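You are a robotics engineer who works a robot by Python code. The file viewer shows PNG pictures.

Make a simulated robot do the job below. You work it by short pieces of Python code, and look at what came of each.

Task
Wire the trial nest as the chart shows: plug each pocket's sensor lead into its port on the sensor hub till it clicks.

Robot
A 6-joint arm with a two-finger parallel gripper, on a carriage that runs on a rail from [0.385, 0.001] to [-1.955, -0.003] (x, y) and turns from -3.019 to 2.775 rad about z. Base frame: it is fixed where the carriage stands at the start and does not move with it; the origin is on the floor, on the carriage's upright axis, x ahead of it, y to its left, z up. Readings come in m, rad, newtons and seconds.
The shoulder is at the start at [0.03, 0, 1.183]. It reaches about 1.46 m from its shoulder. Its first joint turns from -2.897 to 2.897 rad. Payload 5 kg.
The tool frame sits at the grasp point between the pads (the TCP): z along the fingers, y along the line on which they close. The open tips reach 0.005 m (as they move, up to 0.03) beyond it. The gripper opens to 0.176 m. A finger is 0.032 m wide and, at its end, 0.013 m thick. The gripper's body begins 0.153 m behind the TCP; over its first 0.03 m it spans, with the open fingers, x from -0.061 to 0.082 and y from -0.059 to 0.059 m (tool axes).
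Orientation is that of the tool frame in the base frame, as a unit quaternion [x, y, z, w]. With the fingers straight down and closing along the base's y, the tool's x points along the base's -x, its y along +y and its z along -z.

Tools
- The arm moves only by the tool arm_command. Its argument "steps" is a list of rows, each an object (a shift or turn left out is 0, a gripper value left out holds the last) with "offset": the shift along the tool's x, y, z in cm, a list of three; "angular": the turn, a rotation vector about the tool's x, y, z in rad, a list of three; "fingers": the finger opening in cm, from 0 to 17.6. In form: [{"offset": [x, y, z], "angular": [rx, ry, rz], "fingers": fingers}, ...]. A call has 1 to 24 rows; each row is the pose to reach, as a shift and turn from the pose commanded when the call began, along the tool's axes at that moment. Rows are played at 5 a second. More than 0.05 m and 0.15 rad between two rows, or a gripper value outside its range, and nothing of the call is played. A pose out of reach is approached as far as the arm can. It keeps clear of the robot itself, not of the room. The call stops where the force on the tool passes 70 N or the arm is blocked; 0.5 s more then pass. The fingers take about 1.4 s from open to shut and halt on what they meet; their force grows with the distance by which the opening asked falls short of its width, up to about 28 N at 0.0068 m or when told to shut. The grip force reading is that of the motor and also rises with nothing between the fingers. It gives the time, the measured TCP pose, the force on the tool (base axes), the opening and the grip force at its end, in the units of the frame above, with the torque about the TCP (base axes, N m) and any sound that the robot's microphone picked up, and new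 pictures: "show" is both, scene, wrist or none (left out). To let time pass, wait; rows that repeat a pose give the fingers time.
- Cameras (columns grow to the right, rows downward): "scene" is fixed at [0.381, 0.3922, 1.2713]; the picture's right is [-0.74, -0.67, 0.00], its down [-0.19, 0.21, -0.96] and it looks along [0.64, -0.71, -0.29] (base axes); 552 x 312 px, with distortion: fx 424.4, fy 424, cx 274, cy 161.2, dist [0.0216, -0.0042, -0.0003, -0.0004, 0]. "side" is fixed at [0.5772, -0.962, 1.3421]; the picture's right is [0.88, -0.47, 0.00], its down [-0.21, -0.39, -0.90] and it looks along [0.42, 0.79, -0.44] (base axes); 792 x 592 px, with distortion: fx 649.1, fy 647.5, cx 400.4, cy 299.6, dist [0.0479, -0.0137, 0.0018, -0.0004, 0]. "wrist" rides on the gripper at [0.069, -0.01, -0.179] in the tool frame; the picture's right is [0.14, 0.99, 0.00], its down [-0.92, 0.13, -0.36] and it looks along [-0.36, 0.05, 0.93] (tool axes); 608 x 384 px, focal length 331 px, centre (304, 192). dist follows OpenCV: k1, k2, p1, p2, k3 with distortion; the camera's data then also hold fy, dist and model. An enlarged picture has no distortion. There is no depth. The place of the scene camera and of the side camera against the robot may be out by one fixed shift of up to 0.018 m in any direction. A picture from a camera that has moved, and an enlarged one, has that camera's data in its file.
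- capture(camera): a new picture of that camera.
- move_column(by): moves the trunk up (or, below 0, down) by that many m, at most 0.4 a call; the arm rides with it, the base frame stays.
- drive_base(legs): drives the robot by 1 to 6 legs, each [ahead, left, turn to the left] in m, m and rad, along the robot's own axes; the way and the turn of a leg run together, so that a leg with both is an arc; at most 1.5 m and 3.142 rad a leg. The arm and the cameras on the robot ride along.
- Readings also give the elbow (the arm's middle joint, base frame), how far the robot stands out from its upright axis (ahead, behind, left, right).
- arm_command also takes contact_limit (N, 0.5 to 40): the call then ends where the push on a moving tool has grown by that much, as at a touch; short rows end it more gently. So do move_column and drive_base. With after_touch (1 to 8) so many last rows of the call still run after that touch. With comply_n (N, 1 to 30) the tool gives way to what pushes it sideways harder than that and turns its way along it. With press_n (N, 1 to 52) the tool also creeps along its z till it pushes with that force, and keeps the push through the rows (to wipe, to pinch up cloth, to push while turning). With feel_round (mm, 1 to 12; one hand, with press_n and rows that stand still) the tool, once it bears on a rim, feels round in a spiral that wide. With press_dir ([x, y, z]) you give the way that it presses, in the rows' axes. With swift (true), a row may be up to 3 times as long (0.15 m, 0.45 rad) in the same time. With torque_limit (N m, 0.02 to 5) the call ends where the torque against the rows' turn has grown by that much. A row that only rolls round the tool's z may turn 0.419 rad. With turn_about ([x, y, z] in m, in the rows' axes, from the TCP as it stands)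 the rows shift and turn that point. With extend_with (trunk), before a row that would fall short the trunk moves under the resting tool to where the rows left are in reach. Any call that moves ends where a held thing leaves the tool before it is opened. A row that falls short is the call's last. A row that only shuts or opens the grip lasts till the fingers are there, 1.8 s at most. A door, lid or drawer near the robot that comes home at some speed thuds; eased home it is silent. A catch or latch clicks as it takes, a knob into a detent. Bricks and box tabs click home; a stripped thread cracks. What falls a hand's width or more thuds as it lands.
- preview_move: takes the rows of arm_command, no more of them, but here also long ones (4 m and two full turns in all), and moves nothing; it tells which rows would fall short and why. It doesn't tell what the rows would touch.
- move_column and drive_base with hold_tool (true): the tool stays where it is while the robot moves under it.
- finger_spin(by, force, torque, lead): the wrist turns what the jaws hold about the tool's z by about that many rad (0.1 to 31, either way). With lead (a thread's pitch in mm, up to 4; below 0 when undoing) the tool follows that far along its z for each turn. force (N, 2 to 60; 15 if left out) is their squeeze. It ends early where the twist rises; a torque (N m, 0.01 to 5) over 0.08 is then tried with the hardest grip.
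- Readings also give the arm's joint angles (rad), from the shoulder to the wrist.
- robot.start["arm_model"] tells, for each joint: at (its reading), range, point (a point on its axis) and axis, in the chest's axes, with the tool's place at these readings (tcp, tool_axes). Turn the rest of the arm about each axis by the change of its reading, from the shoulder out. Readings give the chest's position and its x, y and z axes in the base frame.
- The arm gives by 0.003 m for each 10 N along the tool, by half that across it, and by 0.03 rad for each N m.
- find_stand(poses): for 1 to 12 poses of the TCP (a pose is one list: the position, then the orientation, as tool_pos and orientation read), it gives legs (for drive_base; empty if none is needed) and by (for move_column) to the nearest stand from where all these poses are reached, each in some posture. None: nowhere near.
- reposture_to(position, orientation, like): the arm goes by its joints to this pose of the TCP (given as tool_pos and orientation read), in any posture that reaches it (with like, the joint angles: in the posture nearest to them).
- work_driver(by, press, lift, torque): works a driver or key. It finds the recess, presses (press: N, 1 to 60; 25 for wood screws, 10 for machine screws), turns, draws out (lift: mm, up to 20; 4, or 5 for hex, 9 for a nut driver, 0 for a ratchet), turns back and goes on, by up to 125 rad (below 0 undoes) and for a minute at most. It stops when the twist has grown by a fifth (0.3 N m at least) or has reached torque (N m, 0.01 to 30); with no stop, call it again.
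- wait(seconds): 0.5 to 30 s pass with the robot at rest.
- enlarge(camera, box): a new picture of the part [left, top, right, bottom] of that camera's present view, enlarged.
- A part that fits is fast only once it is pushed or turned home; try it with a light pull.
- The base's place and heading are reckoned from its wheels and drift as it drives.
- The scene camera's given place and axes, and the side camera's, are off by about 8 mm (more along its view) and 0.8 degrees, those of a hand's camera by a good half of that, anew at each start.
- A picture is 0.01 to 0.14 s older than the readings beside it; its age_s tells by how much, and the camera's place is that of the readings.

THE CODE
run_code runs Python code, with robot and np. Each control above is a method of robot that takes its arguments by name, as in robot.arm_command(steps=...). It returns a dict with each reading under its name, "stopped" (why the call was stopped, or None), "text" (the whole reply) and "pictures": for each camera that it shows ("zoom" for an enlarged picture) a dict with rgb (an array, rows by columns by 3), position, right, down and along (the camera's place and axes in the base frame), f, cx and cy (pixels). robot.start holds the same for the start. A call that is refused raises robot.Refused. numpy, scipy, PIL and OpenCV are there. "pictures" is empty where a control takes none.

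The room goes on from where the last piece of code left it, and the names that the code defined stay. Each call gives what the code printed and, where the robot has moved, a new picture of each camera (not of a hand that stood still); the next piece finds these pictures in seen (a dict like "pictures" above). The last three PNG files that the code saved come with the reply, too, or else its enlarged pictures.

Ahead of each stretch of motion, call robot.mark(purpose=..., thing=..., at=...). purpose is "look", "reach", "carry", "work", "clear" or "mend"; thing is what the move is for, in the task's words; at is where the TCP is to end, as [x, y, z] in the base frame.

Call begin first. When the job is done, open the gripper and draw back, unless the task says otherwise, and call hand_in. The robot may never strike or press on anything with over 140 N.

Request:
begin()

```text
The code runs in /workdir/runs/start0.
time: 0.0
tool_pos: [0.6019, -0.3026, 1.1885]
orientation: [-0.001, 1.0, 0.0, 0.0]
wrist_force: [0.1, 0.2, 0.8]
moment: [-0.01, 0.0, 0.0]
gripper_width: 0.1762
gripper_force: 0.1
joint angles: [0.487, 0.33, 0.0, 1.923, 0.0, 0.888, -0.487]
elbow: [0.254, -0.1199, 1.7818]
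trunk travel left (down, up): [-0.15, 0.2]
robot x, y, heading: [0.0014, 0.0031, 0.003]
stands out: [0.672, 2.185, 0.359, 0.422]
chest position: [-0.0003, -0.0002, 1.1834]
chest axes: [[1.0, 0.0, 0.0], [0.0, 1.0, 0.0], [0.0, 0.0, 1.0]]
at 0 s; pictures: scene, wrist, side
```

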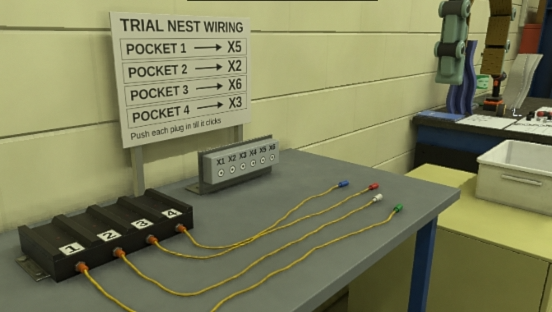

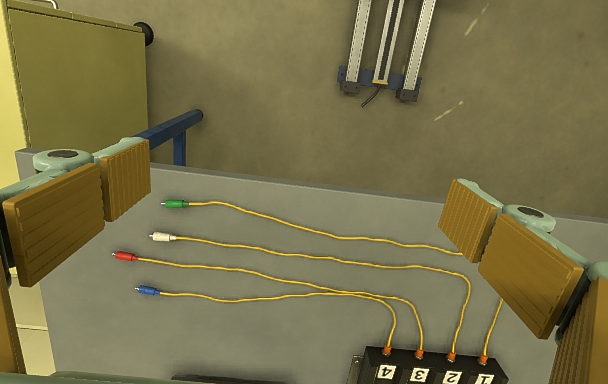

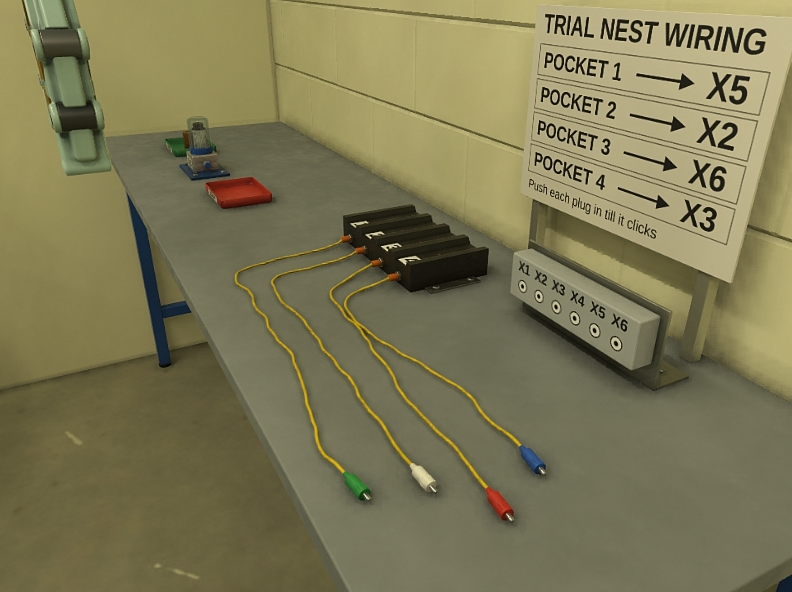

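```python
print(robot.start.keys())
print(robot.start['arm_model'])
from PIL import Image
import cv2
def save(p,name):
    Image.fromarray(p['rgb']).save(name)
S=robot.start['pictures']
for k,v in S.items():
    print(k,{a:b for a,b in v.items() if a!='rgb'})
Z={}
Z['a']=robot.enlarge(camera='side',box=[300,230,460,380])['pictures']['zoom']
Z['b']=robot.enlarge(camera='wrist',box=[260,260,440,370])['pictures']['zoom']
Z['c']=robot.enlarge(camera='scene',box=[130,190,310,290])['pictures']['zoom']
for k,v in Z.items():
    print(k,v['rgb'].shape,{a:b for a,b in v.items() if a!='rgb'})
```

```text
dict_keys(['stopped', 'text', 'time', 'tool_pos', 'orientation', 'wrist_force', 'moment', 'gripper_width', 'gripper_force', 'joint angles', 'elbow', 'trunk travel left (down, up)', 'robot x, y, heading', 'stands out', 'chest position', 'chest axes', 'pictures', 'arm_model'])
{'at': [0.48677, 0.32987, 0.0, 1.923, 0.0, 0.88872, -0.48677], 'range': [[-2.86234, 2.86234], [-1.46608, 2.05949], [0.0, 0.0], [0.03491, 2.56563], [-2.86234, 2.86234], [-2.00713, 2.00713], [-3.00197, 3.00197]], 'point': [[0.03, 0.0, -0.178], [0.03, 0.0, 0.0], [0.0858, -0.0295, 0.1844], [0.2536, -0.1183, 0.6], [0.382, -0.1863, 0.54], [0.6015, -0.3024, 0.3384], [0.6015, -0.3024, 0.2684]], 'axis': [[0.0, 0.0, -1.0], [0.4677, 0.8839, 0.0], [0.0, 0.0, 0.0], [0.4677, 0.8839, 0.0], [0.6861, -0.3631, -0.6304], [0.4677, 0.8839, 0.0], [0.0, 0.0, -1.0]], 'slides': [False, False, False, False, False, False, False], 'tcp': [0.6015, -0.3024, 0.0054], 'tool_axes': [[-1.0, -0.0001, 0.0], [-0.0001, 1.0, 0.0], [0.0, 0.0, -1.0]]}
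scene {'position': array([0.381 , 0.3922, 1.2713]), 'right': array([-0.7416, -0.6709,  0.    ]), 'down': array([-0.1926,  0.2129, -0.9579]), 'along': array([ 0.6426, -0.7104, -0.2871]), 'f': 424.4, 'cx': 274.0, 'cy': 161.2, 'fy': 424.0, 'dist': array([ 0.0216, -0.0042, -0.0003, -0.0004,  0.    ]), 'model': 'radial', 'age_s': 0.047}
wrist {'position': array([ 0.5317, -0.3116,  1.3673]), 'right': array([-0.1385,  0.9904, -0.0011]), 'down': array([0.9227, 0.1294, 0.3633]), 'along': array([ 0.3599,  0.0493, -0.9317]), 'f': 331.1, 'cx': 304.0, 'cy': 192.0, 'age_s': 0.038}
side {'position': array([ 0.5772, -0.962 ,  1.3421]), 'right': array([ 0.8828, -0.4698,  0.    ]), 'down': array([-0.2054, -0.386 , -0.8993]), 'along': array([ 0.4225,  0.7939, -0.4373]), 'f': 649.1, 'cx': 400.4, 'cy': 299.6, 'fy': 647.5, 'dist': array([ 0.0479, -0.0137,  0.0018, -0.0004,  0.    ]), 'model': 'radial', 'age_s': 0.047}
a (588, 792, 3) {'position': array([ 0.5772, -0.962 ,  1.3421]), 'right': array([ 0.8828, -0.4698,  0.    ]), 'down': array([-0.2054, -0.386 , -0.8993]), 'along': array([ 0.4225,  0.7939, -0.4373]), 'f': 2538.8, 'cx': 475.5, 'cy': 272.6, 'age_s': 0.047}
b (384, 608, 3) {'position': array([ 0.5317, -0.3116,  1.3673]), 'right': array([-0.1385,  0.9904, -0.0011]), 'down': array([0.9227, 0.1294, 0.3633]), 'along': array([ 0.3599,  0.0493, -0.9317]), 'f': 1118.5, 'cx': 148.6, 'cy': -223.5, 'age_s': 0.038}
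c (315, 552, 3) {'position': array([0.381 , 0.3922, 1.2713]), 'right': array([-0.7416, -0.6709,  0.    ]), 'down': array([-0.1926,  0.2129, -0.9579]), 'along': array([ 0.6426, -0.7104, -0.2871]), 'f': 1304.5, 'cx': 441.3, 'cy': -84.8, 'age_s': 0.047}
at 0 s; pictures: 002_zoom.png, 003_zoom.png, 004_zoom.png
```

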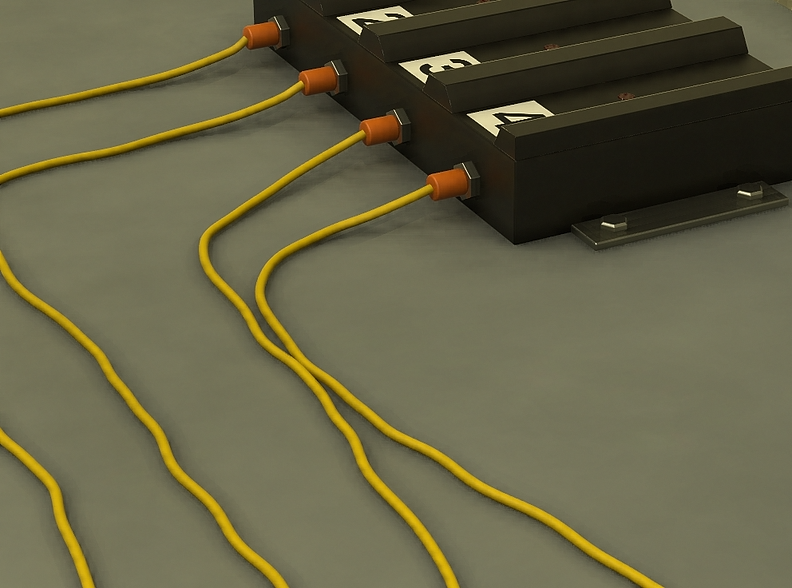

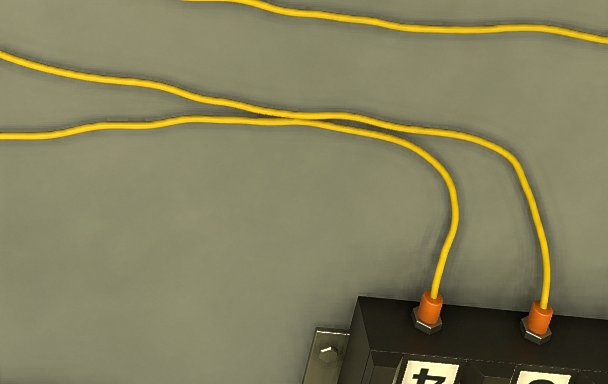

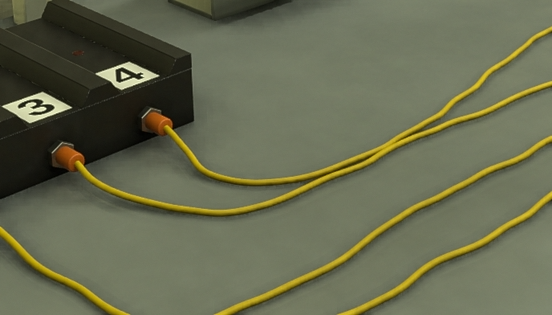

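```python
Z['d']=robot.enlarge(camera='side',box=[325,295,395,360])['pictures']['zoom']
Z['e']=robot.enlarge(camera='wrist',box=[305,272,385,316])['pictures']['zoom']
Z['f']=robot.enlarge(camera='scene',box=[215,220,290,260])['pictures']['zoom']
```

```text
at 0 s; pictures: 005_zoom.png, 006_zoom.png, 007_zoom.png
```

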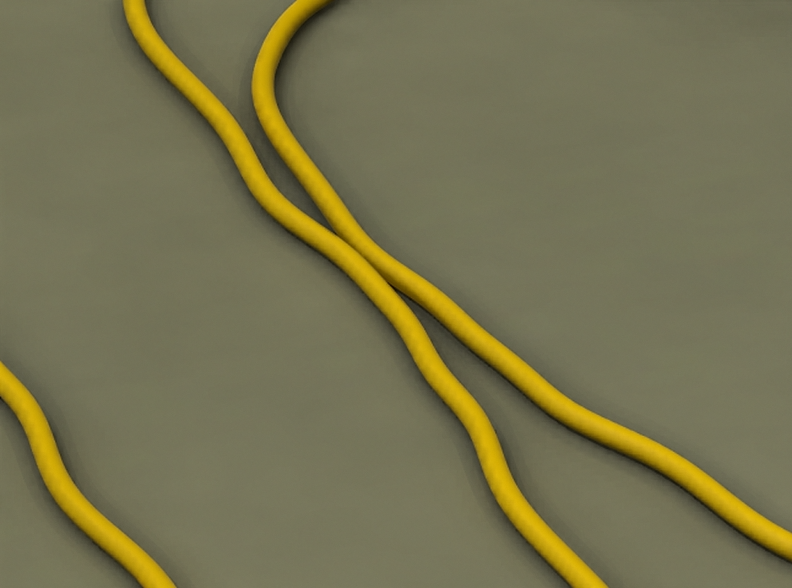

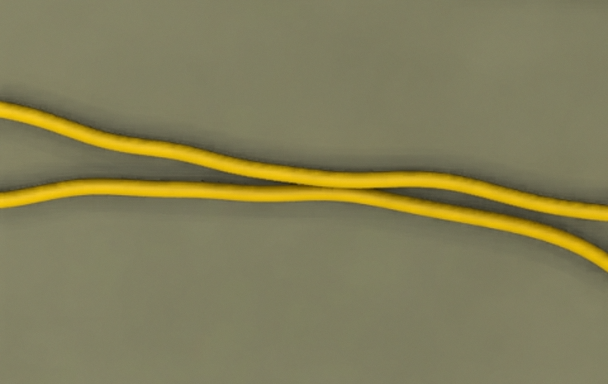

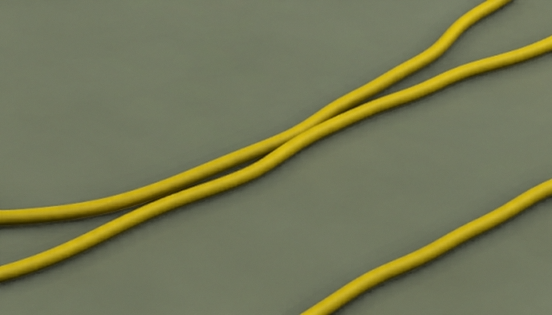

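```python
Z['hub_side']=robot.enlarge(camera='side',box=[495,235,695,395])['pictures']['zoom']
Z['hub_scene']=robot.enlarge(camera='scene',box=[180,128,290,198])['pictures']['zoom']
Z['pl_side']=robot.enlarge(camera='side',box=[330,420,570,540])['pictures']['zoom']
```

```text
at 0 s; pictures: 008_zoom.png, 009_zoom.png, 010_zoom.png
```

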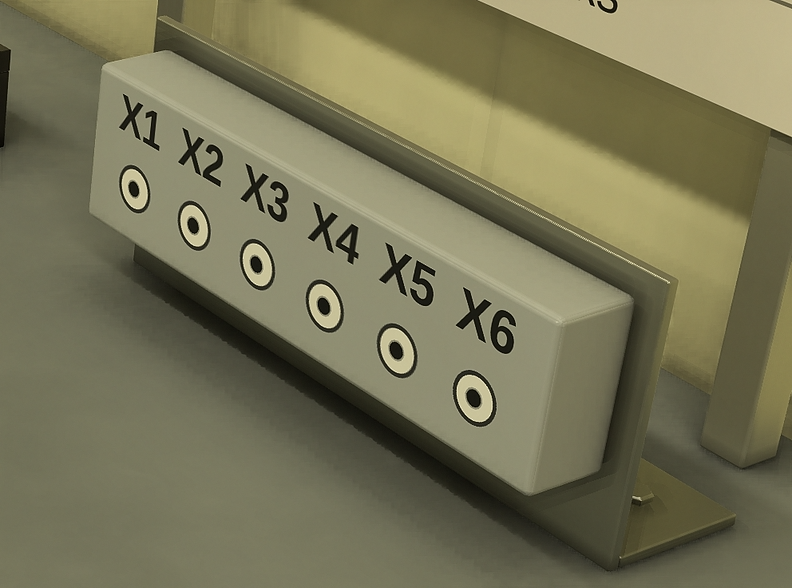

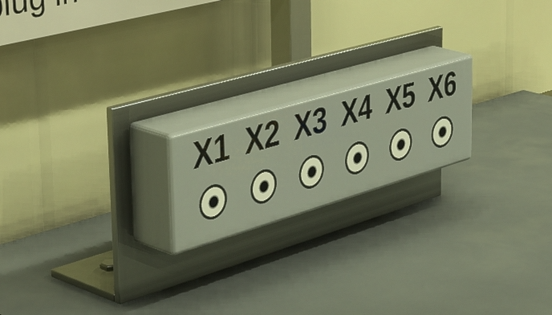

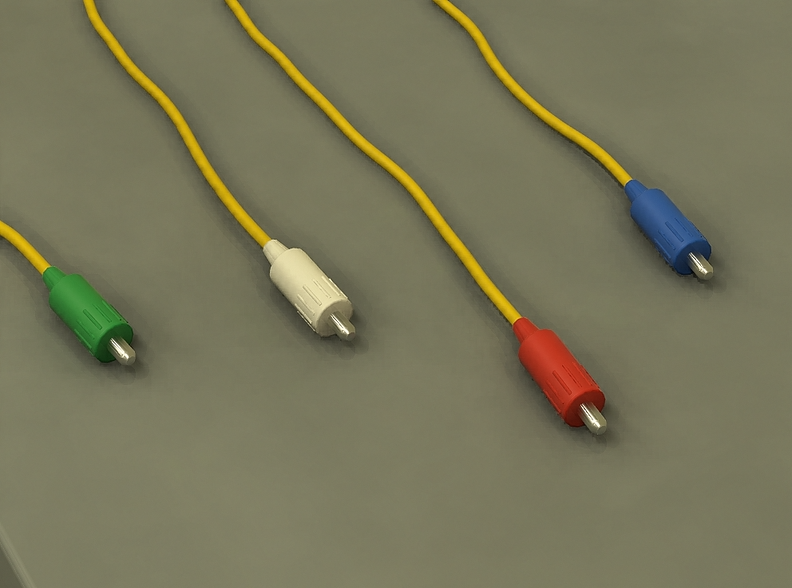

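```python
Z['pl_wr']=robot.enlarge(camera='wrist',box=[95,190,215,305])['pictures']['zoom']
Z['pl_scene']=robot.enlarge(camera='scene',box=[325,172,415,222])['pictures']['zoom']
for k in ['pl_wr','pl_scene','pl_side','hub_side','hub_scene']:
    v=Z[k];print(k,v['rgb'].shape,v['f'],v['cx'],v['cy'],v.get('fy'))
```

```text
pl_wr (384, 608, 3) 1105.7 801.5 6.7 None
pl_scene (315, 552, 3) 2610.3 -313.6 -63.2 None
pl_side (588, 792, 3) 2151.9 232.5 -301.3 None
hub_side (588, 792, 3) 2382.3 -313.2 237.6 None
hub_scene (315, 552, 3) 1907.0 450.8 149.1 None
at 0 s; pictures: 011_zoom.png, 012_zoom.png
```

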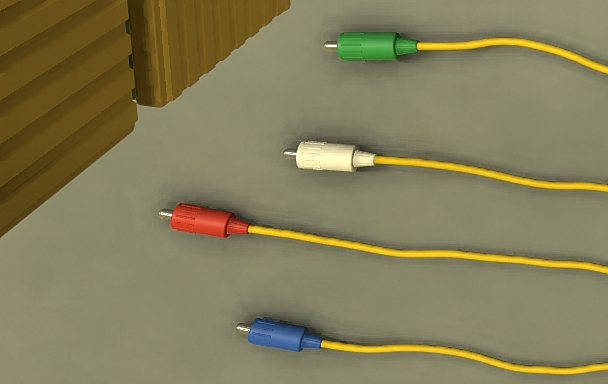

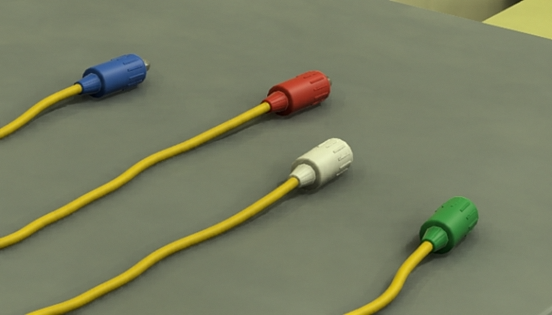

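```python
np.set_printoptions(precision=4,suppress=True,linewidth=150)
from scipy.spatial.transform import Rotation as Rot
def ray(p,u,v):
    fy=p.get('fy',p['f'])
    x=(u-p['cx'])/p['f']; y=(v-p['cy'])/fy
    if 'dist' in p:
        K=np.array([[p['f'],0,p['cx']],[0,fy,p['cy']],[0,0,1]])
        x,y=cv2.undistortPoints(np.array([[[u,v]]],float),K,np.array(p['dist'],float))[0,0]
    d=p['along']+x*p['right']+y*p['down']
    return np.array(p['position'],float),d/np.linalg.norm(d)
def proj(p,X):
    d=np.array(X)-p['position']; z=d@p['along']
    x=d@p['right']/z;y=d@p['down']/z
    if 'dist' in p:
        k1,k2,p1,p2,k3=p['dist'];r2=x*x+y*y
        g=1+k1*r2+k2*r2*r2
        x,y=x*g+2*p1*x*y+p2*(r2+2*x*x),y*g+p1*(r2+2*y*y)+2*p2*x*y
    return np.array([p['cx']+p['f']*x,p['cy']+p.get('fy',p['f'])*y])
def tri(obs):
    A=np.zeros((3,3));b=np.zeros(3);rs=[]
    for p,u,v in obs:
        o,d=ray(p,u,v);M=np.eye(3)-np.outer(d,d);A+=M;b+=M@o;rs.append((o,d))
    X=np.linalg.solve(A,b)
    return X,[round(1000*np.linalg.norm(np.cross(X-o,d)),1) for o,d in rs]
def onz(p,u,v,z):
    o,d=ray(p,u,v);return o+d*(z-o[2])/d[2]
hs=[(134,188.5),(193.5,225),(256.5,264),(324,305.5),(396.5,350),(474,398)]
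hc=[(213,201.5),(263.5,186),(311.5,171.5),(357,157.5),(400.5,144.5),(442,131.5)]
for a,b in zip(hs,hc):
    print(tri([(Z['hub_side'],*a),(Z['hub_scene'],*b)]))
rear={'g':[(50,271),(417,46.5),(428,246)],'w':[(270,245),(374,160),(296,181)],'r':[(520,323),(248,229),(268,106)],'b':[(631,185),(321,343.5),(81,88)]}
tip={'g':[(130,360),(324,45)],'w':[(350,335),(283,152)],'r':[(601,428),(159,213)],'b':[(708,275),(236,327)]}
for k in rear:
    a,b,c=rear[k]
    print(k,'rear3',tri([(Z['pl_side'],*a),(Z['pl_wr'],*b),(Z['pl_scene'],*c)]),'sw',tri([(Z['pl_side'],*a),(Z['pl_wr'],*b)]),'ss',tri([(Z['pl_side'],*a),(Z['pl_scene'],*c)]))
    a,b=tip[k]
    print(k,'tip',tri([(Z['pl_side'],*a),(Z['pl_wr'],*b)]))
```

```text
(array([ 1.1548, -0.2673,  0.9366]), [np.float64(2.2), np.float64(2.2)])
(array([ 1.1548, -0.3054,  0.9364]), [np.float64(2.4), np.float64(2.4)])
(array([ 1.1548, -0.3434,  0.9361]), [np.float64(2.6), np.float64(2.6)])
(array([ 1.1549, -0.3814,  0.9358]), [np.float64(2.8), np.float64(2.8)])
(array([ 1.155 , -0.4194,  0.9355]), [np.float64(2.9), np.float64(2.9)])
(array([ 1.1551, -0.4575,  0.9353]), [np.float64(3.3), np.float64(3.3)])
g rear3 (array([ 0.7749, -0.4642,  0.8793]), [np.float64(2.7), np.float64(8.3), np.float64(5.7)]) sw (array([ 0.7713, -0.466 ,  0.8808]), [np.float64(5.2), np.float64(5.2)]) ss (array([ 0.7787, -0.4618,  0.8801]), [np.float64(1.3), np.float64(1.3)])
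g tip (array([ 0.7777, -0.5112,  0.8786]), [np.float64(5.1), np.float64(5.1)])
w rear3 (array([ 0.8421, -0.4858,  0.8793]), [np.float64(2.9), np.float64(9.2), np.float64(6.5)]) sw (array([ 0.8384, -0.4874,  0.8795]), [np.float64(5.9), np.float64(5.9)]) ss (array([ 0.8465, -0.484 ,  0.8808]), [np.float64(1.7), np.float64(1.7)])
w tip (array([ 0.841 , -0.5333,  0.8781]), [np.float64(5.8), np.float64(5.8)])
r rear3 (array([ 0.8932, -0.552 ,  0.8787]), [np.float64(2.6), np.float64(9.4), np.float64(6.9)]) sw (array([ 0.8899, -0.5532,  0.8775]), [np.float64(6.0), np.float64(6.0)]) ss (array([ 0.8976, -0.5512,  0.8807]), [np.float64(2.2), np.float64(2.2)])
r tip (array([ 0.8869, -0.5989,  0.8763]), [np.float64(5.5), np.float64(5.5)])
b rear3 (array([ 0.9633, -0.5157,  0.8787]), [np.float64(3.2), np.float64(11.0), np.float64(7.8)]) sw (array([ 0.9592, -0.5173,  0.8778]), [np.float64(7.0), np.float64(7.0)]) ss (array([ 0.9682, -0.5144,  0.8814]), [np.float64(2.2), np.float64(2.2)])
b tip (array([ 0.9548, -0.563 ,  0.8767]), [np.float64(6.5), np.float64(6.5)])
at 0 s; pictures: none, as the robot has not moved
```

```python
Z['g_side']=robot.enlarge(camera='side',box=[0,0,240,180])['pictures']['zoom']
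Z['g_scene']=robot.enlarge(camera='scene',box=[380,0,552,110])['pictures']['zoom']
Z['sign_scene']=robot.enlarge(camera='scene',box=[60,0,380,200])['pictures']['zoom']
for a,b in [((538,5),(110,12)),((521,196),(123,148)),((734,283),(251,122))]:
    print(tri([(S['side'],*a),(S['scene'],*b)]))
# hub corners
for a,b in [((104,67),(168,137)),((564,323),(472,57)),((529,494),(470,158)),((90,211),(175,254))]:
    print(tri([(Z['hub_side'],*a),(Z['hub_scene'],*b)]))
def quat_tool(yaw,tilt):
    # plug direction (horizontal) at angle yaw; tool z tilted towards it
    d=np.array([np.cos(yaw),np.sin(yaw),0]);up=np.array([0,0,1.])
    z=-up*np.cos(tilt)+d*np.sin(tilt); x=-d*np.cos(tilt)-up*np.sin(tilt); y=np.cross(z,x)
    return Rot.from_matrix(np.c_[x,y,z])
for t in [0,10,15,20,30]:
    t=np.radians(t)
    poses=[[1.135,y,0.95]+list(quat_tool(0,t).as_quat()) for y in(-0.305,-0.457)]+[[0.775,-0.48,0.89]+list(quat_tool(-np.pi/2,t).as_quat()),[0.96,-0.53,0.89]+list(quat_tool(-np.pi/2,t).as_quat()),[0.89,-0.57,0.89]+list(quat_tool(-np.pi/2,t).as_quat())]
    print(np.degrees(t),robot.find_stand(poses=poses)['text'])
```

```text
(array([ 1.2831, -0.086 ,  1.3125]), [np.float64(2.2), np.float64(2.2)])
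(array([ 1.2853, -0.0843,  1.0112]), [np.float64(4.6), np.float64(4.6)])
(array([ 1.286 , -0.5056,  1.0112]), [np.float64(3.5), np.float64(3.5)])
(array([ 1.1568, -0.239 ,  0.9796]), [np.float64(2.3), np.float64(2.3)])
(array([ 1.1568, -0.4874,  0.9779]), [np.float64(3.0), np.float64(3.0)])
(array([ 1.1568, -0.486 ,  0.9114]), [np.float64(3.0), np.float64(3.0)])
(array([ 1.1555, -0.2389,  0.9137]), [np.float64(1.5), np.float64(1.5)])
0.0 legs: [[0.3737, 0.0005, 0.0]]
by: 0.0
10.0 legs: [[0.2987, 0.0004, 0.0]]
by: 0.0
14.999999999999998 legs: [[0.2237, 0.0003, 0.0]]
by: 0.0
20.0 legs: [[0.2237, 0.0003, 0.0]]
by: 0.0
29.999999999999996 legs: [[0.1505, 0.0002, 0.0]]
by: 0.0
at 0 s; pictures: scene, wrist, side, 013_zoom.png, 014_zoom.png, 015_zoom.png
```

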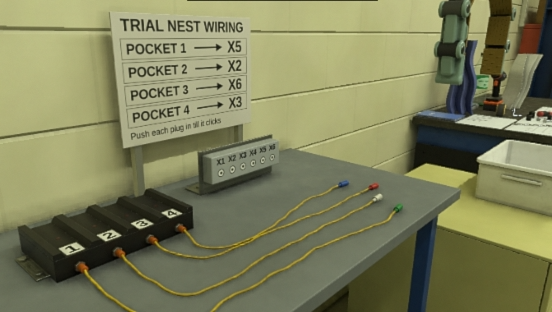

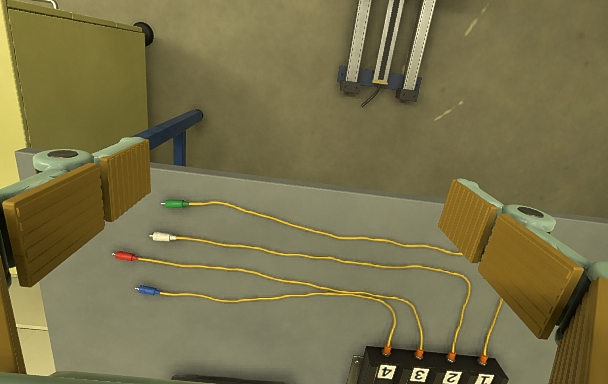

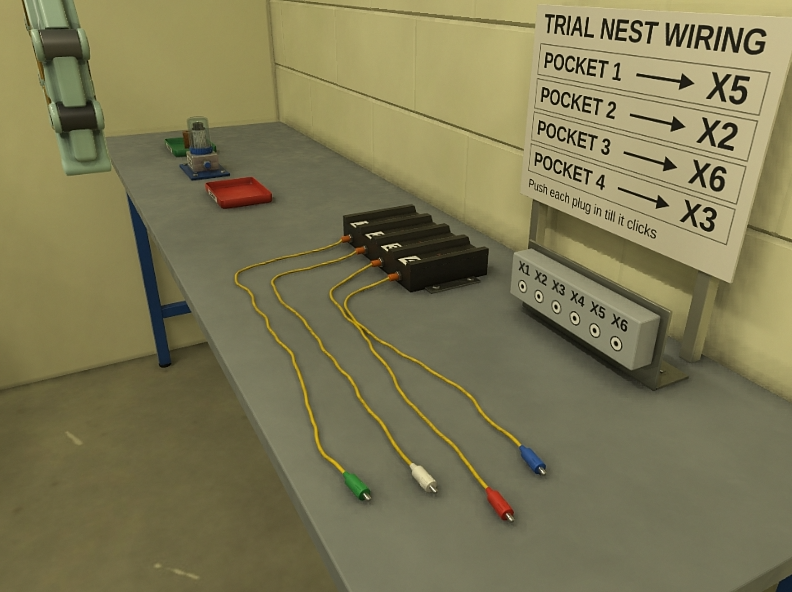

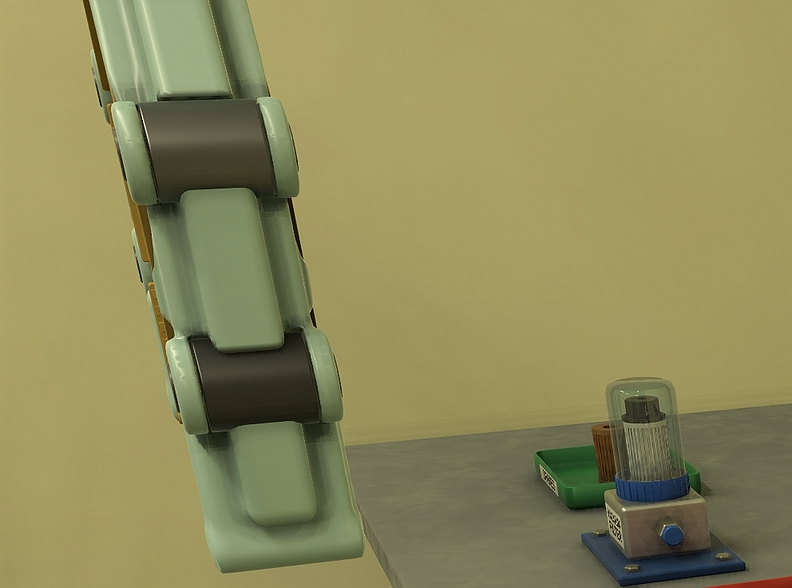

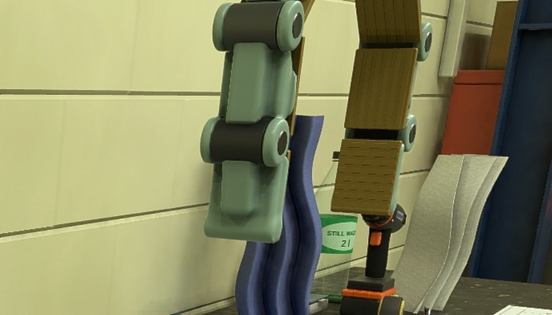

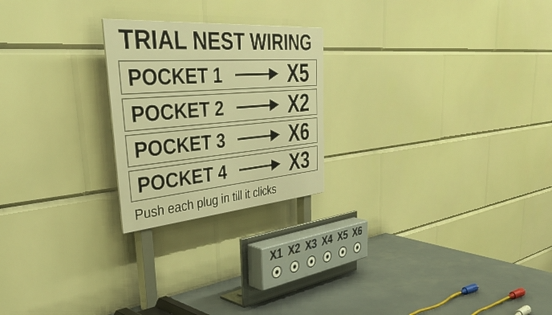

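```python
def pose_of(r): return np.array(r['tool_pos'],float),Rot.from_quat(r['orientation'])
def rel_row(p0,R0,p,R,f=None):
    row={'offset':[float(x) for x in R0.inv().apply(np.array(p)-p0)*100],'angular':[float(x) for x in (R0.inv()*R).as_rotvec()]}
    if f is not None: row['fingers']=float(f)
    return row
p0,R0=pose_of(robot.start)
print(robot.start['tool_pos'],robot.start['orientation'])
for dx in [0.2,0.25,0.3,0.37]:
    rows=[rel_row(p0,R0,[0.96-dx,-0.53,0.90],quat_tool(-np.pi/2,0)),rel_row(p0,R0,[1.14-dx,-0.457,0.96],quat_tool(0,0)),rel_row(p0,R0,[0.775-dx,-0.48,0.90],quat_tool(-np.pi/2,0))]
    print(dx,robot.preview_move(steps=rows)['text'])
# plug dimensions
for k,b in {'zb':[505,435,565,485]}.items():
    Z[k]=robot.enlarge(camera='side',box=b)['pictures']['zoom']
Z['zbw']=robot.enlarge(camera='wrist',box=[100,240,180,300])['pictures']['zoom']
Z['zport']=robot.enlarge(camera='side',box=[575,310,640,360])['pictures']['zoom']
```

```text
[0.6019, -0.3026, 1.1885] [-0.001, 1.0, 0.0, 0.0]
0.2 every row is in reach
0.25 every row is in reach
0.3 every row is in reach
0.37 every row is in reach
at 0 s; pictures: scene, wrist, side, 026_zoom.png, 027_zoom.png, 028_zoom.png
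```

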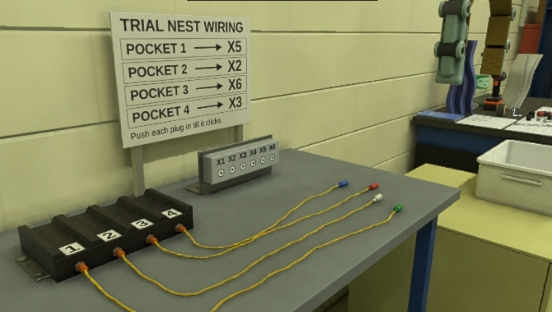

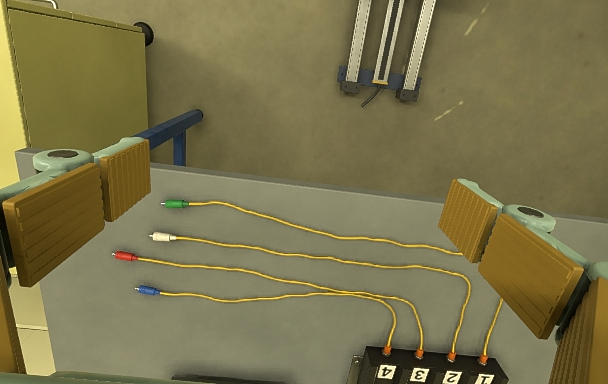

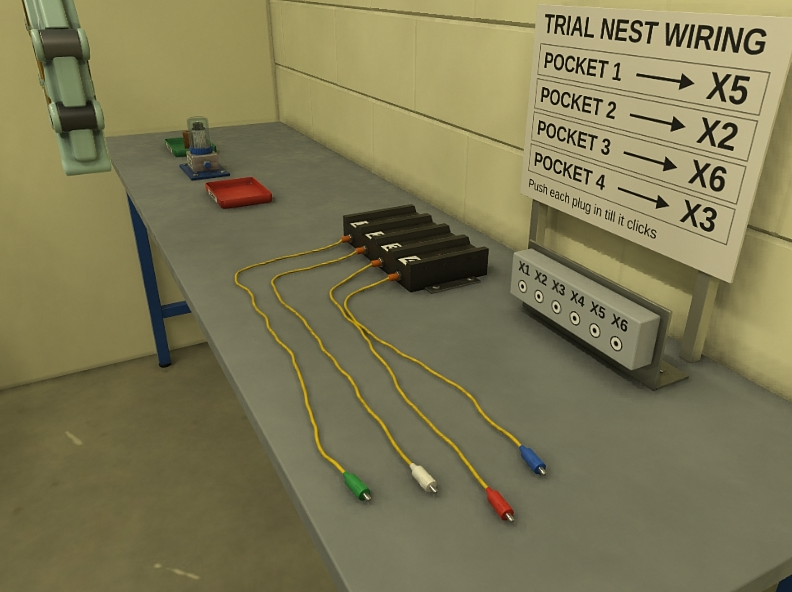

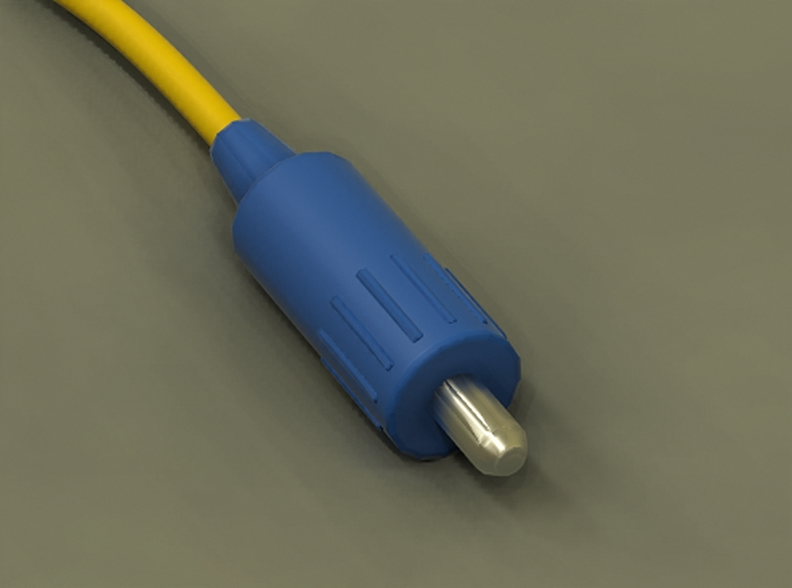

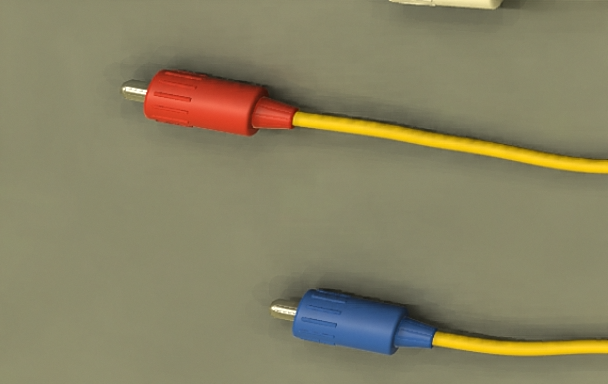

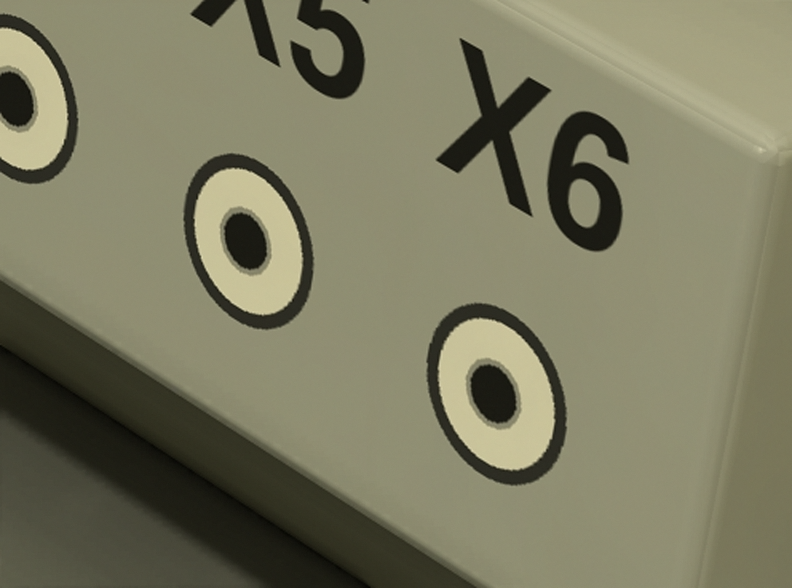

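```python
robot.mark(purpose='reach',thing="pocket 4's sensor lead (blue plug)",at=[0.902,-0.303,1.188])
r=robot.drive_base(legs=[[0.30,0,0]])
print(r['text'])
last=r
```

```text
time: 2.3
tool_pos: [0.9065, -0.2983, 1.1873]
orientation: [-0.003, 1.0, 0.0, -0.001]
wrist_force: [-0.1, 0.2, -0.3]
moment: [0.02, 0.01, 0.02]
gripper_width: 0.1762
gripper_force: 0.1
joint angles: [0.487, 0.33, 0.0, 1.923, 0.0, 0.89, -0.487]
elbow: [0.5587, -0.1155, 1.7844]
trunk travel left (down, up): [-0.15, 0.2]
robot x, y, heading: [0.306, 0.0025, 0.006]
stands out: [0.672, 2.49, 0.359, 0.422]
chest position: [0.3038, 0.0012, 1.1831]
chest axes: [[1.0, 0.0063, -0.0001], [-0.0063, 1.0, 0.0], [0.0001, 0.0, 1.0]]
at 2 s; pictures: scene, wrist, side
```

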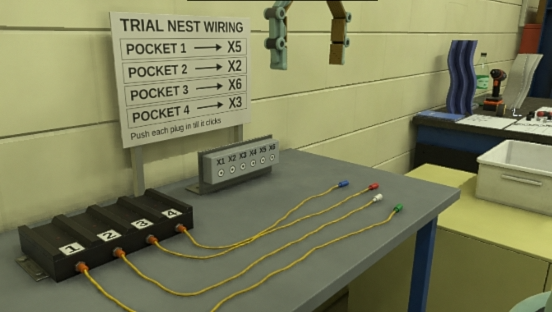

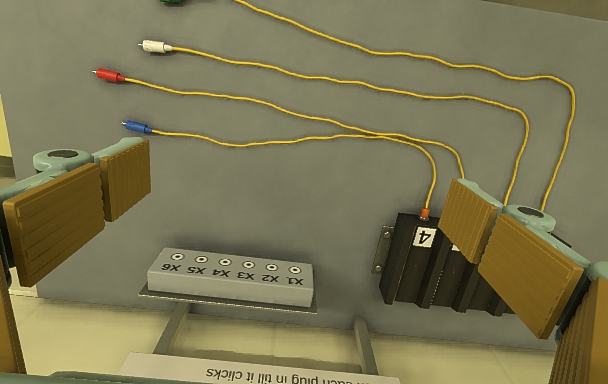

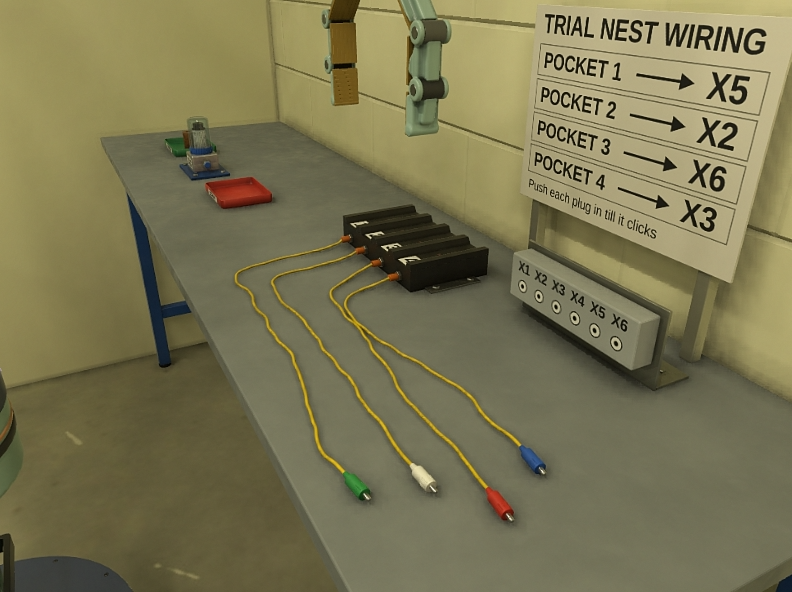

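```python
def zoom(cam,box,key=None):
    r=robot.enlarge(camera=cam,box=[int(round(b)) for b in box]); p=r['pictures']['zoom']; p['cam']=cam
    p['tool']=(np.array(last['tool_pos']),np.array(last['orientation']))
    if key: Z[key]=p
    return p
zoom('wrist',[160,230,320,310],'w1_hub')
zoom('wrist',[75,30,195,145],'w1_pl')
zoom('wrist',[360,195,470,265],'w1_nest')
print(Z['w1_hub']['position'],Z['w1_hub']['right'],Z['w1_hub']['along'])
```

```text
[ 0.8387 -0.3081  1.3672] [-0.1457  0.9893 -0.0003] [ 0.3592  0.0526 -0.9318]
at 2 s; pictures: 032_zoom.png, 033_zoom.png, 034_zoom.png
```

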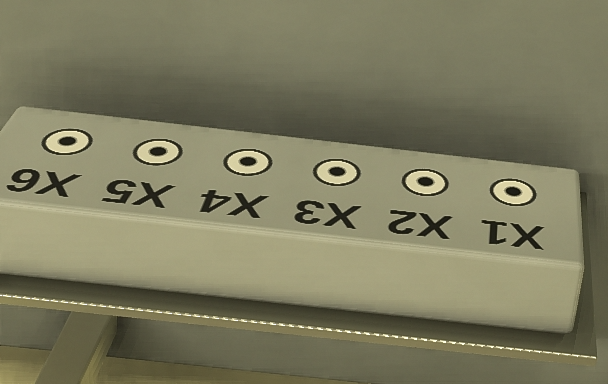

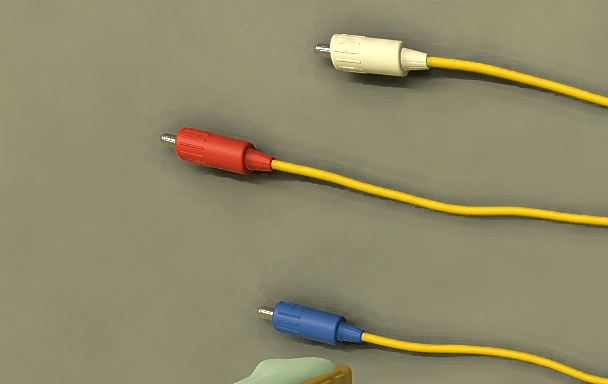

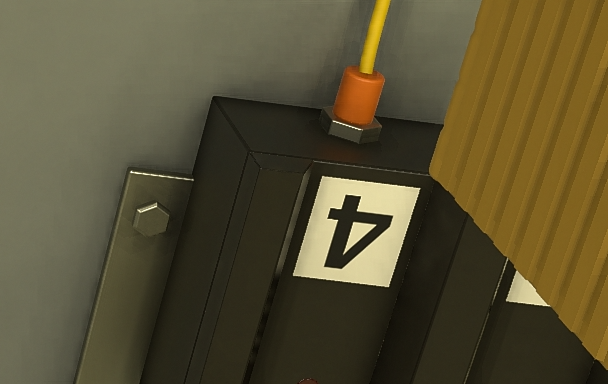

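```python
zoom('side',[310,10,470,140],'s1_fing')
zoom('scene',[250,0,370,75],'c1_fing')
zoom('side',[380,235,500,305],'s_nest')
```

```text
at 2 s; pictures: 035_zoom.png, 036_zoom.png, 037_zoom.png
```

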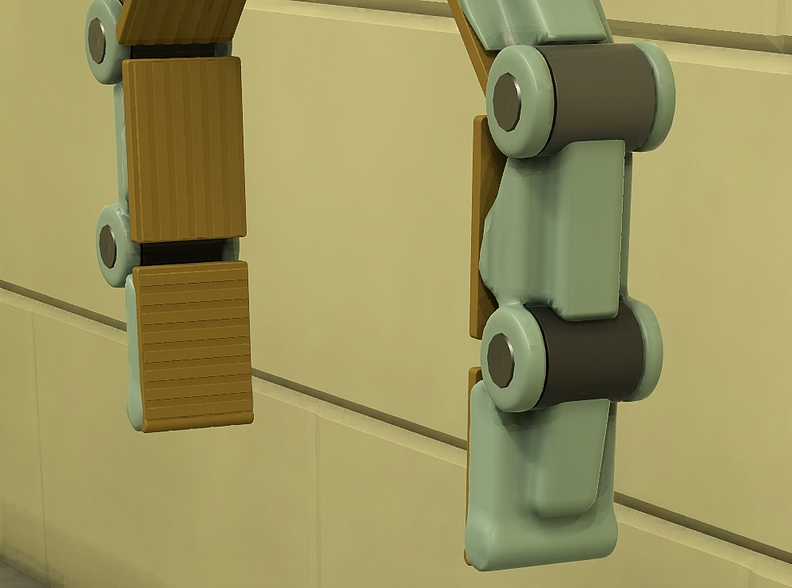

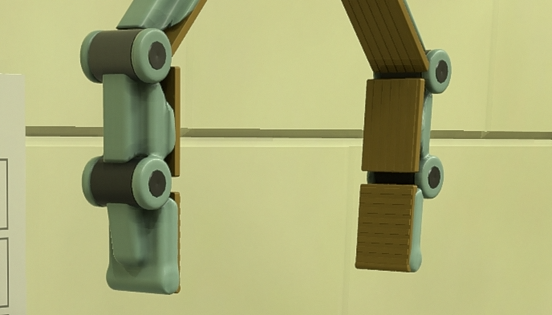

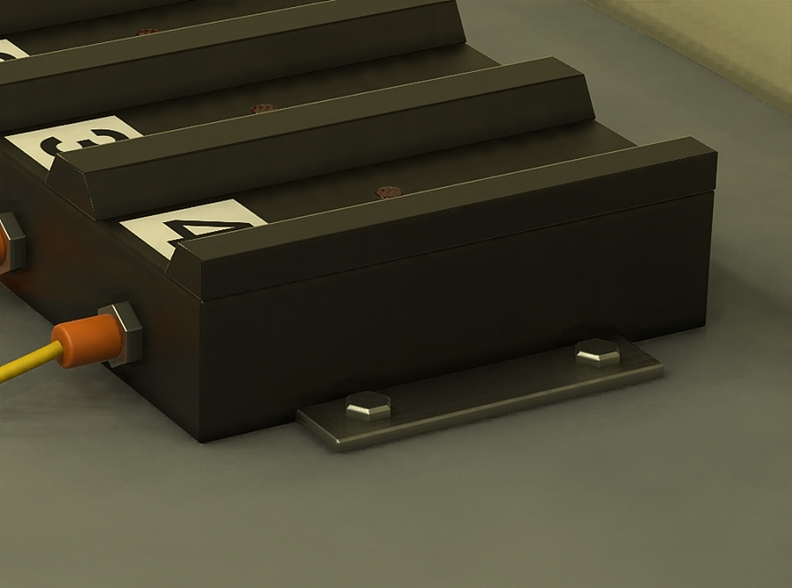

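```python
from scipy.spatial.transform import Slerp
from scipy.interpolate import PchipInterpolator, CubicSpline
CMD={'p':None,'R':None}
CMD['p'],CMD['R']=pose_of(last)
def plan(wps,vmax=0.042,wmax=0.125,nmin=3,p0=None,R0=None):
    """wps: list of (pos,Rot); smooth curve through them, eased at both ends"""
    p0=CMD['p'] if p0 is None else p0;R0=CMD['R'] if R0 is None else R0
    P=np.array([p0]+[np.array(w[0],float) for w in wps]);V=np.array([np.zeros(3)]+[(w[1]*R0.inv()).as_rotvec() for w in wps])
    seg=np.maximum(np.linalg.norm(np.diff(P,axis=0),axis=1)/vmax,np.linalg.norm(np.diff(V,axis=0),axis=1)/wmax)+1e-6
    s=np.r_[0,np.cumsum(seg)]
    f=PchipInterpolator(s,np.c_[P,V]) if len(s)>2 else (lambda t:np.c_[P,V][0]+np.outer(np.atleast_1d(t)/s[-1],np.diff(np.c_[P,V],axis=0)[0]))
    tt=np.linspace(0,s[-1],600);Q=f(tt)
    ds=np.maximum(np.linalg.norm(np.diff(Q[:,:3],axis=0),axis=1)/vmax,np.linalg.norm(np.diff(Q[:,3:],axis=0),axis=1)/wmax)
    L=np.r_[0,np.cumsum(ds)]
    n=max(nmin,int(np.ceil(L[-1]+1.8)))
    w=np.minimum(1,np.minimum((np.arange(n)+1)/2.5,(n-np.arange(n))/3.0));u=np.cumsum(w)/w.sum()*L[-1]
    Q=f(np.interp(u,L,tt))
    return [(q[:3],Rot.from_rotvec(q[3:])*R0) for q in Q]
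def play(path,fing=None,**kw):
    global last
    rows=[]
    for i,(p,R) in enumerate(path):
        f=None if fing is None else (fing[i] if hasattr(fing,'__len__') else fing)
        rows.append(rel_row(CMD['p'],CMD['R'],p,R,f))
    r=robot.arm_command(steps=rows,**kw);last=r
    if r['stopped'] is None and not any(k in kw for k in('press_n','comply_n')): CMD['p'],CMD['R']=np.array(path[-1][0]),path[-1][1]
    else: CMD['p'],CMD['R']=pose_of(r)
    print(r['text'])
    pm,Rm=pose_of(r);print('meas-cmd mm',(pm-path[-1][0])*1000,'rot',(Rm*path[-1][1].inv()).as_rotvec())
    return r
for k,(a,b) in {'w':((428,62),(314,48)),'r':((272,164),(161,138)),'b':((362,336),(258,311))}.items():
    A=onz(Z['w1_pl'],*a,0.879);B=onz(Z['w1_pl'],*b,0.879);print(k,A,B,np.degrees(np.arctan2(*(B-A)[[1,0]])),np.linalg.norm(B-A))
A=onz(Z['w1_pl'],362,336,0.879);B=onz(Z['w1_pl'],258,311,0.879)
yaw=np.arctan2(*(B-A)[[1,0]]);d=(B-A)/np.linalg.norm(B-A)
tgt=np.array([0.961,-0.530,0.965])
path=plan([(tgt,quat_tool(yaw,0))])
print(len(path))
robot.mark(purpose='reach',thing="pocket 4's sensor lead (blue plug)",at=list(tgt))
r=play(path,fing=list(np.interp(np.arange(len(path)),[0,len(path)-4],[16.5,4.0])))
```

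```text
w [ 0.8468 -0.4875  0.879 ] [ 0.8482 -0.5331  0.879 ] -88.16165391643408 0.045581489322629336
r [ 0.8959 -0.552   0.879 ] [ 0.8922 -0.5971  0.879 ] -94.68058982707983 0.04524058736459365
b [ 0.9634 -0.5161  0.879 ] [ 0.9589 -0.561   0.879 ] -95.68775331313152 0.045128535981727454
16
time: 6.0
tool_pos: [0.9632, -0.5301, 0.9664]
orientation: [0.741, 0.672, 0.002, 0.001]
wrist_force: [-0.2, -0.5, -0.7]
moment: [0.03, -0.02, 0.02]
gripper_width: 0.0399
gripper_force: 0.0
joint angles: [0.71, 0.757, 0.0, 1.667, 0.009, 0.714, 0.958]
elbow: [0.6999, -0.3079, 1.6234]
joints allow a turn about the tool's z of: [1.92, -3.84]
trunk travel left (down, up): [-0.15, 0.2]
robot x, y, heading: [0.3037, -0.0021, 0.007]
stands out: [0.726, 2.49, 0.359, 0.608]
chest position: [0.3043, 0.0012, 1.1831]
chest axes: [[1.0, 0.0063, 0.0], [-0.0063, 1.0, 0.0], [0.0, 0.0, 1.0]]
meas-cmd mm [ 2.2 -0.1  1.4] rot [ 0.0012 -0.0043  0.0017]
at 6 s; pictures: scene, wrist, side
```

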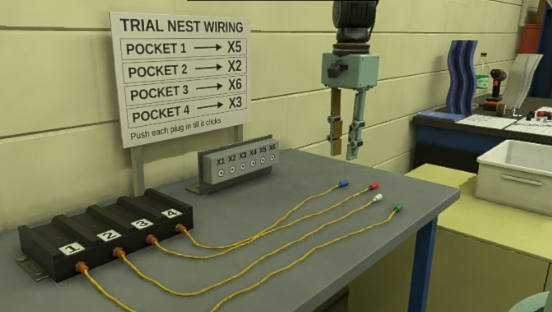

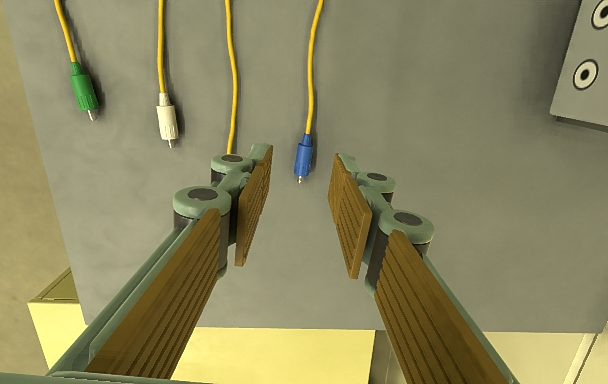

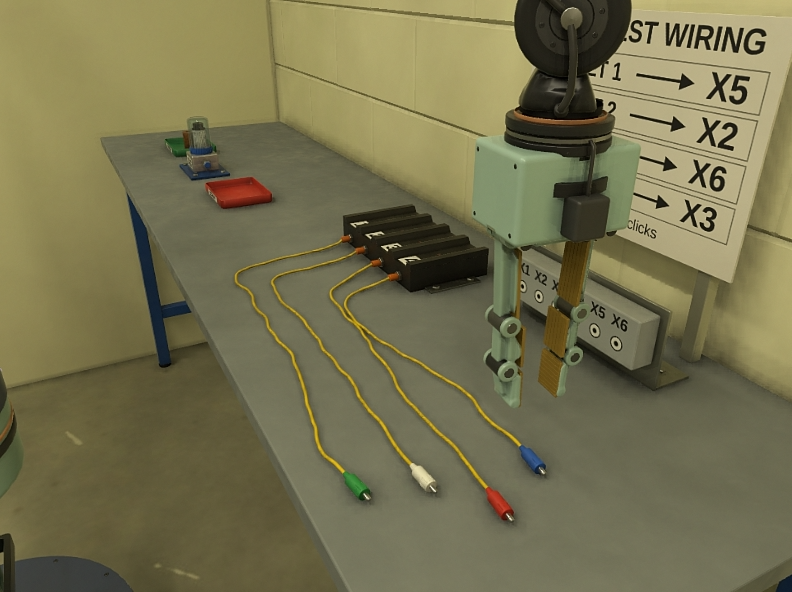

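```python
W2=seen['wrist']
zoom('wrist',[225,115,385,215],'w2_b')
zoom('side',[470,290,610,410],'s2_fing')
zoom('scene',[310,110,390,170],'c2_fing')
```

```text
at 6 s; pictures: 040_zoom.png, 041_zoom.png, 042_zoom.png
```

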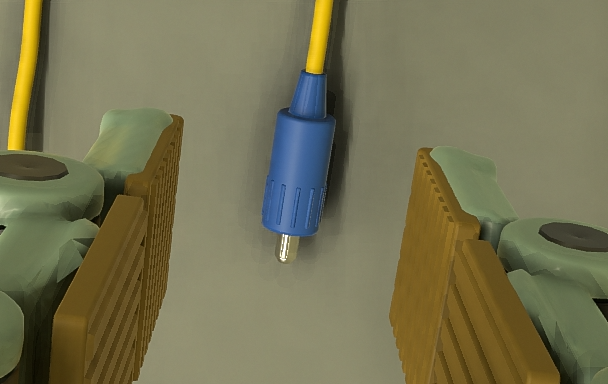

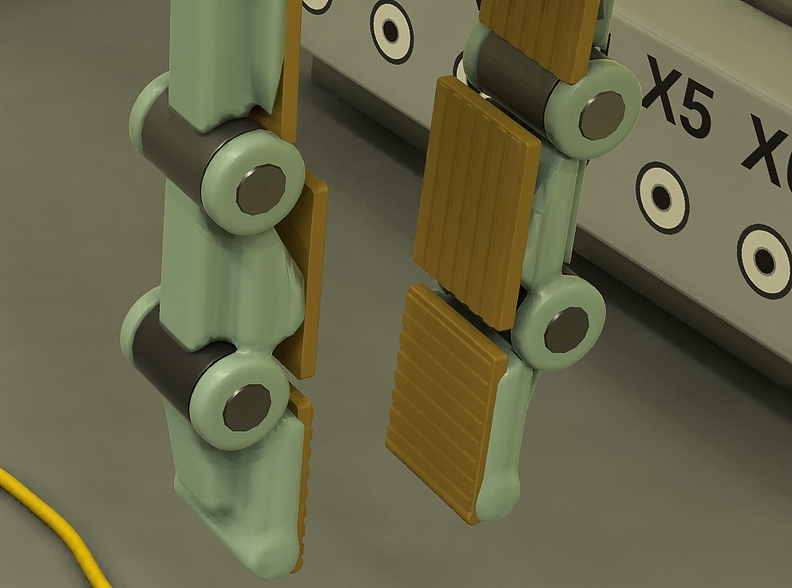

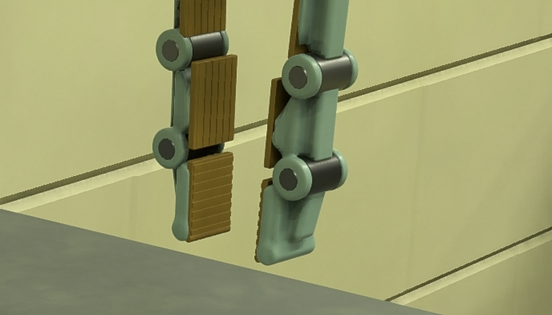

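```python
zoom('wrist',[50,50,210,155],'w2_gw')
zoom('wrist',[500,0,608,130],'w2_hub')
zoom('wrist',[155,135,445,290],'w2_fing')
```

```text
at 6 s; pictures: 043_zoom.png, 044_zoom.png, 045_zoom.png
```

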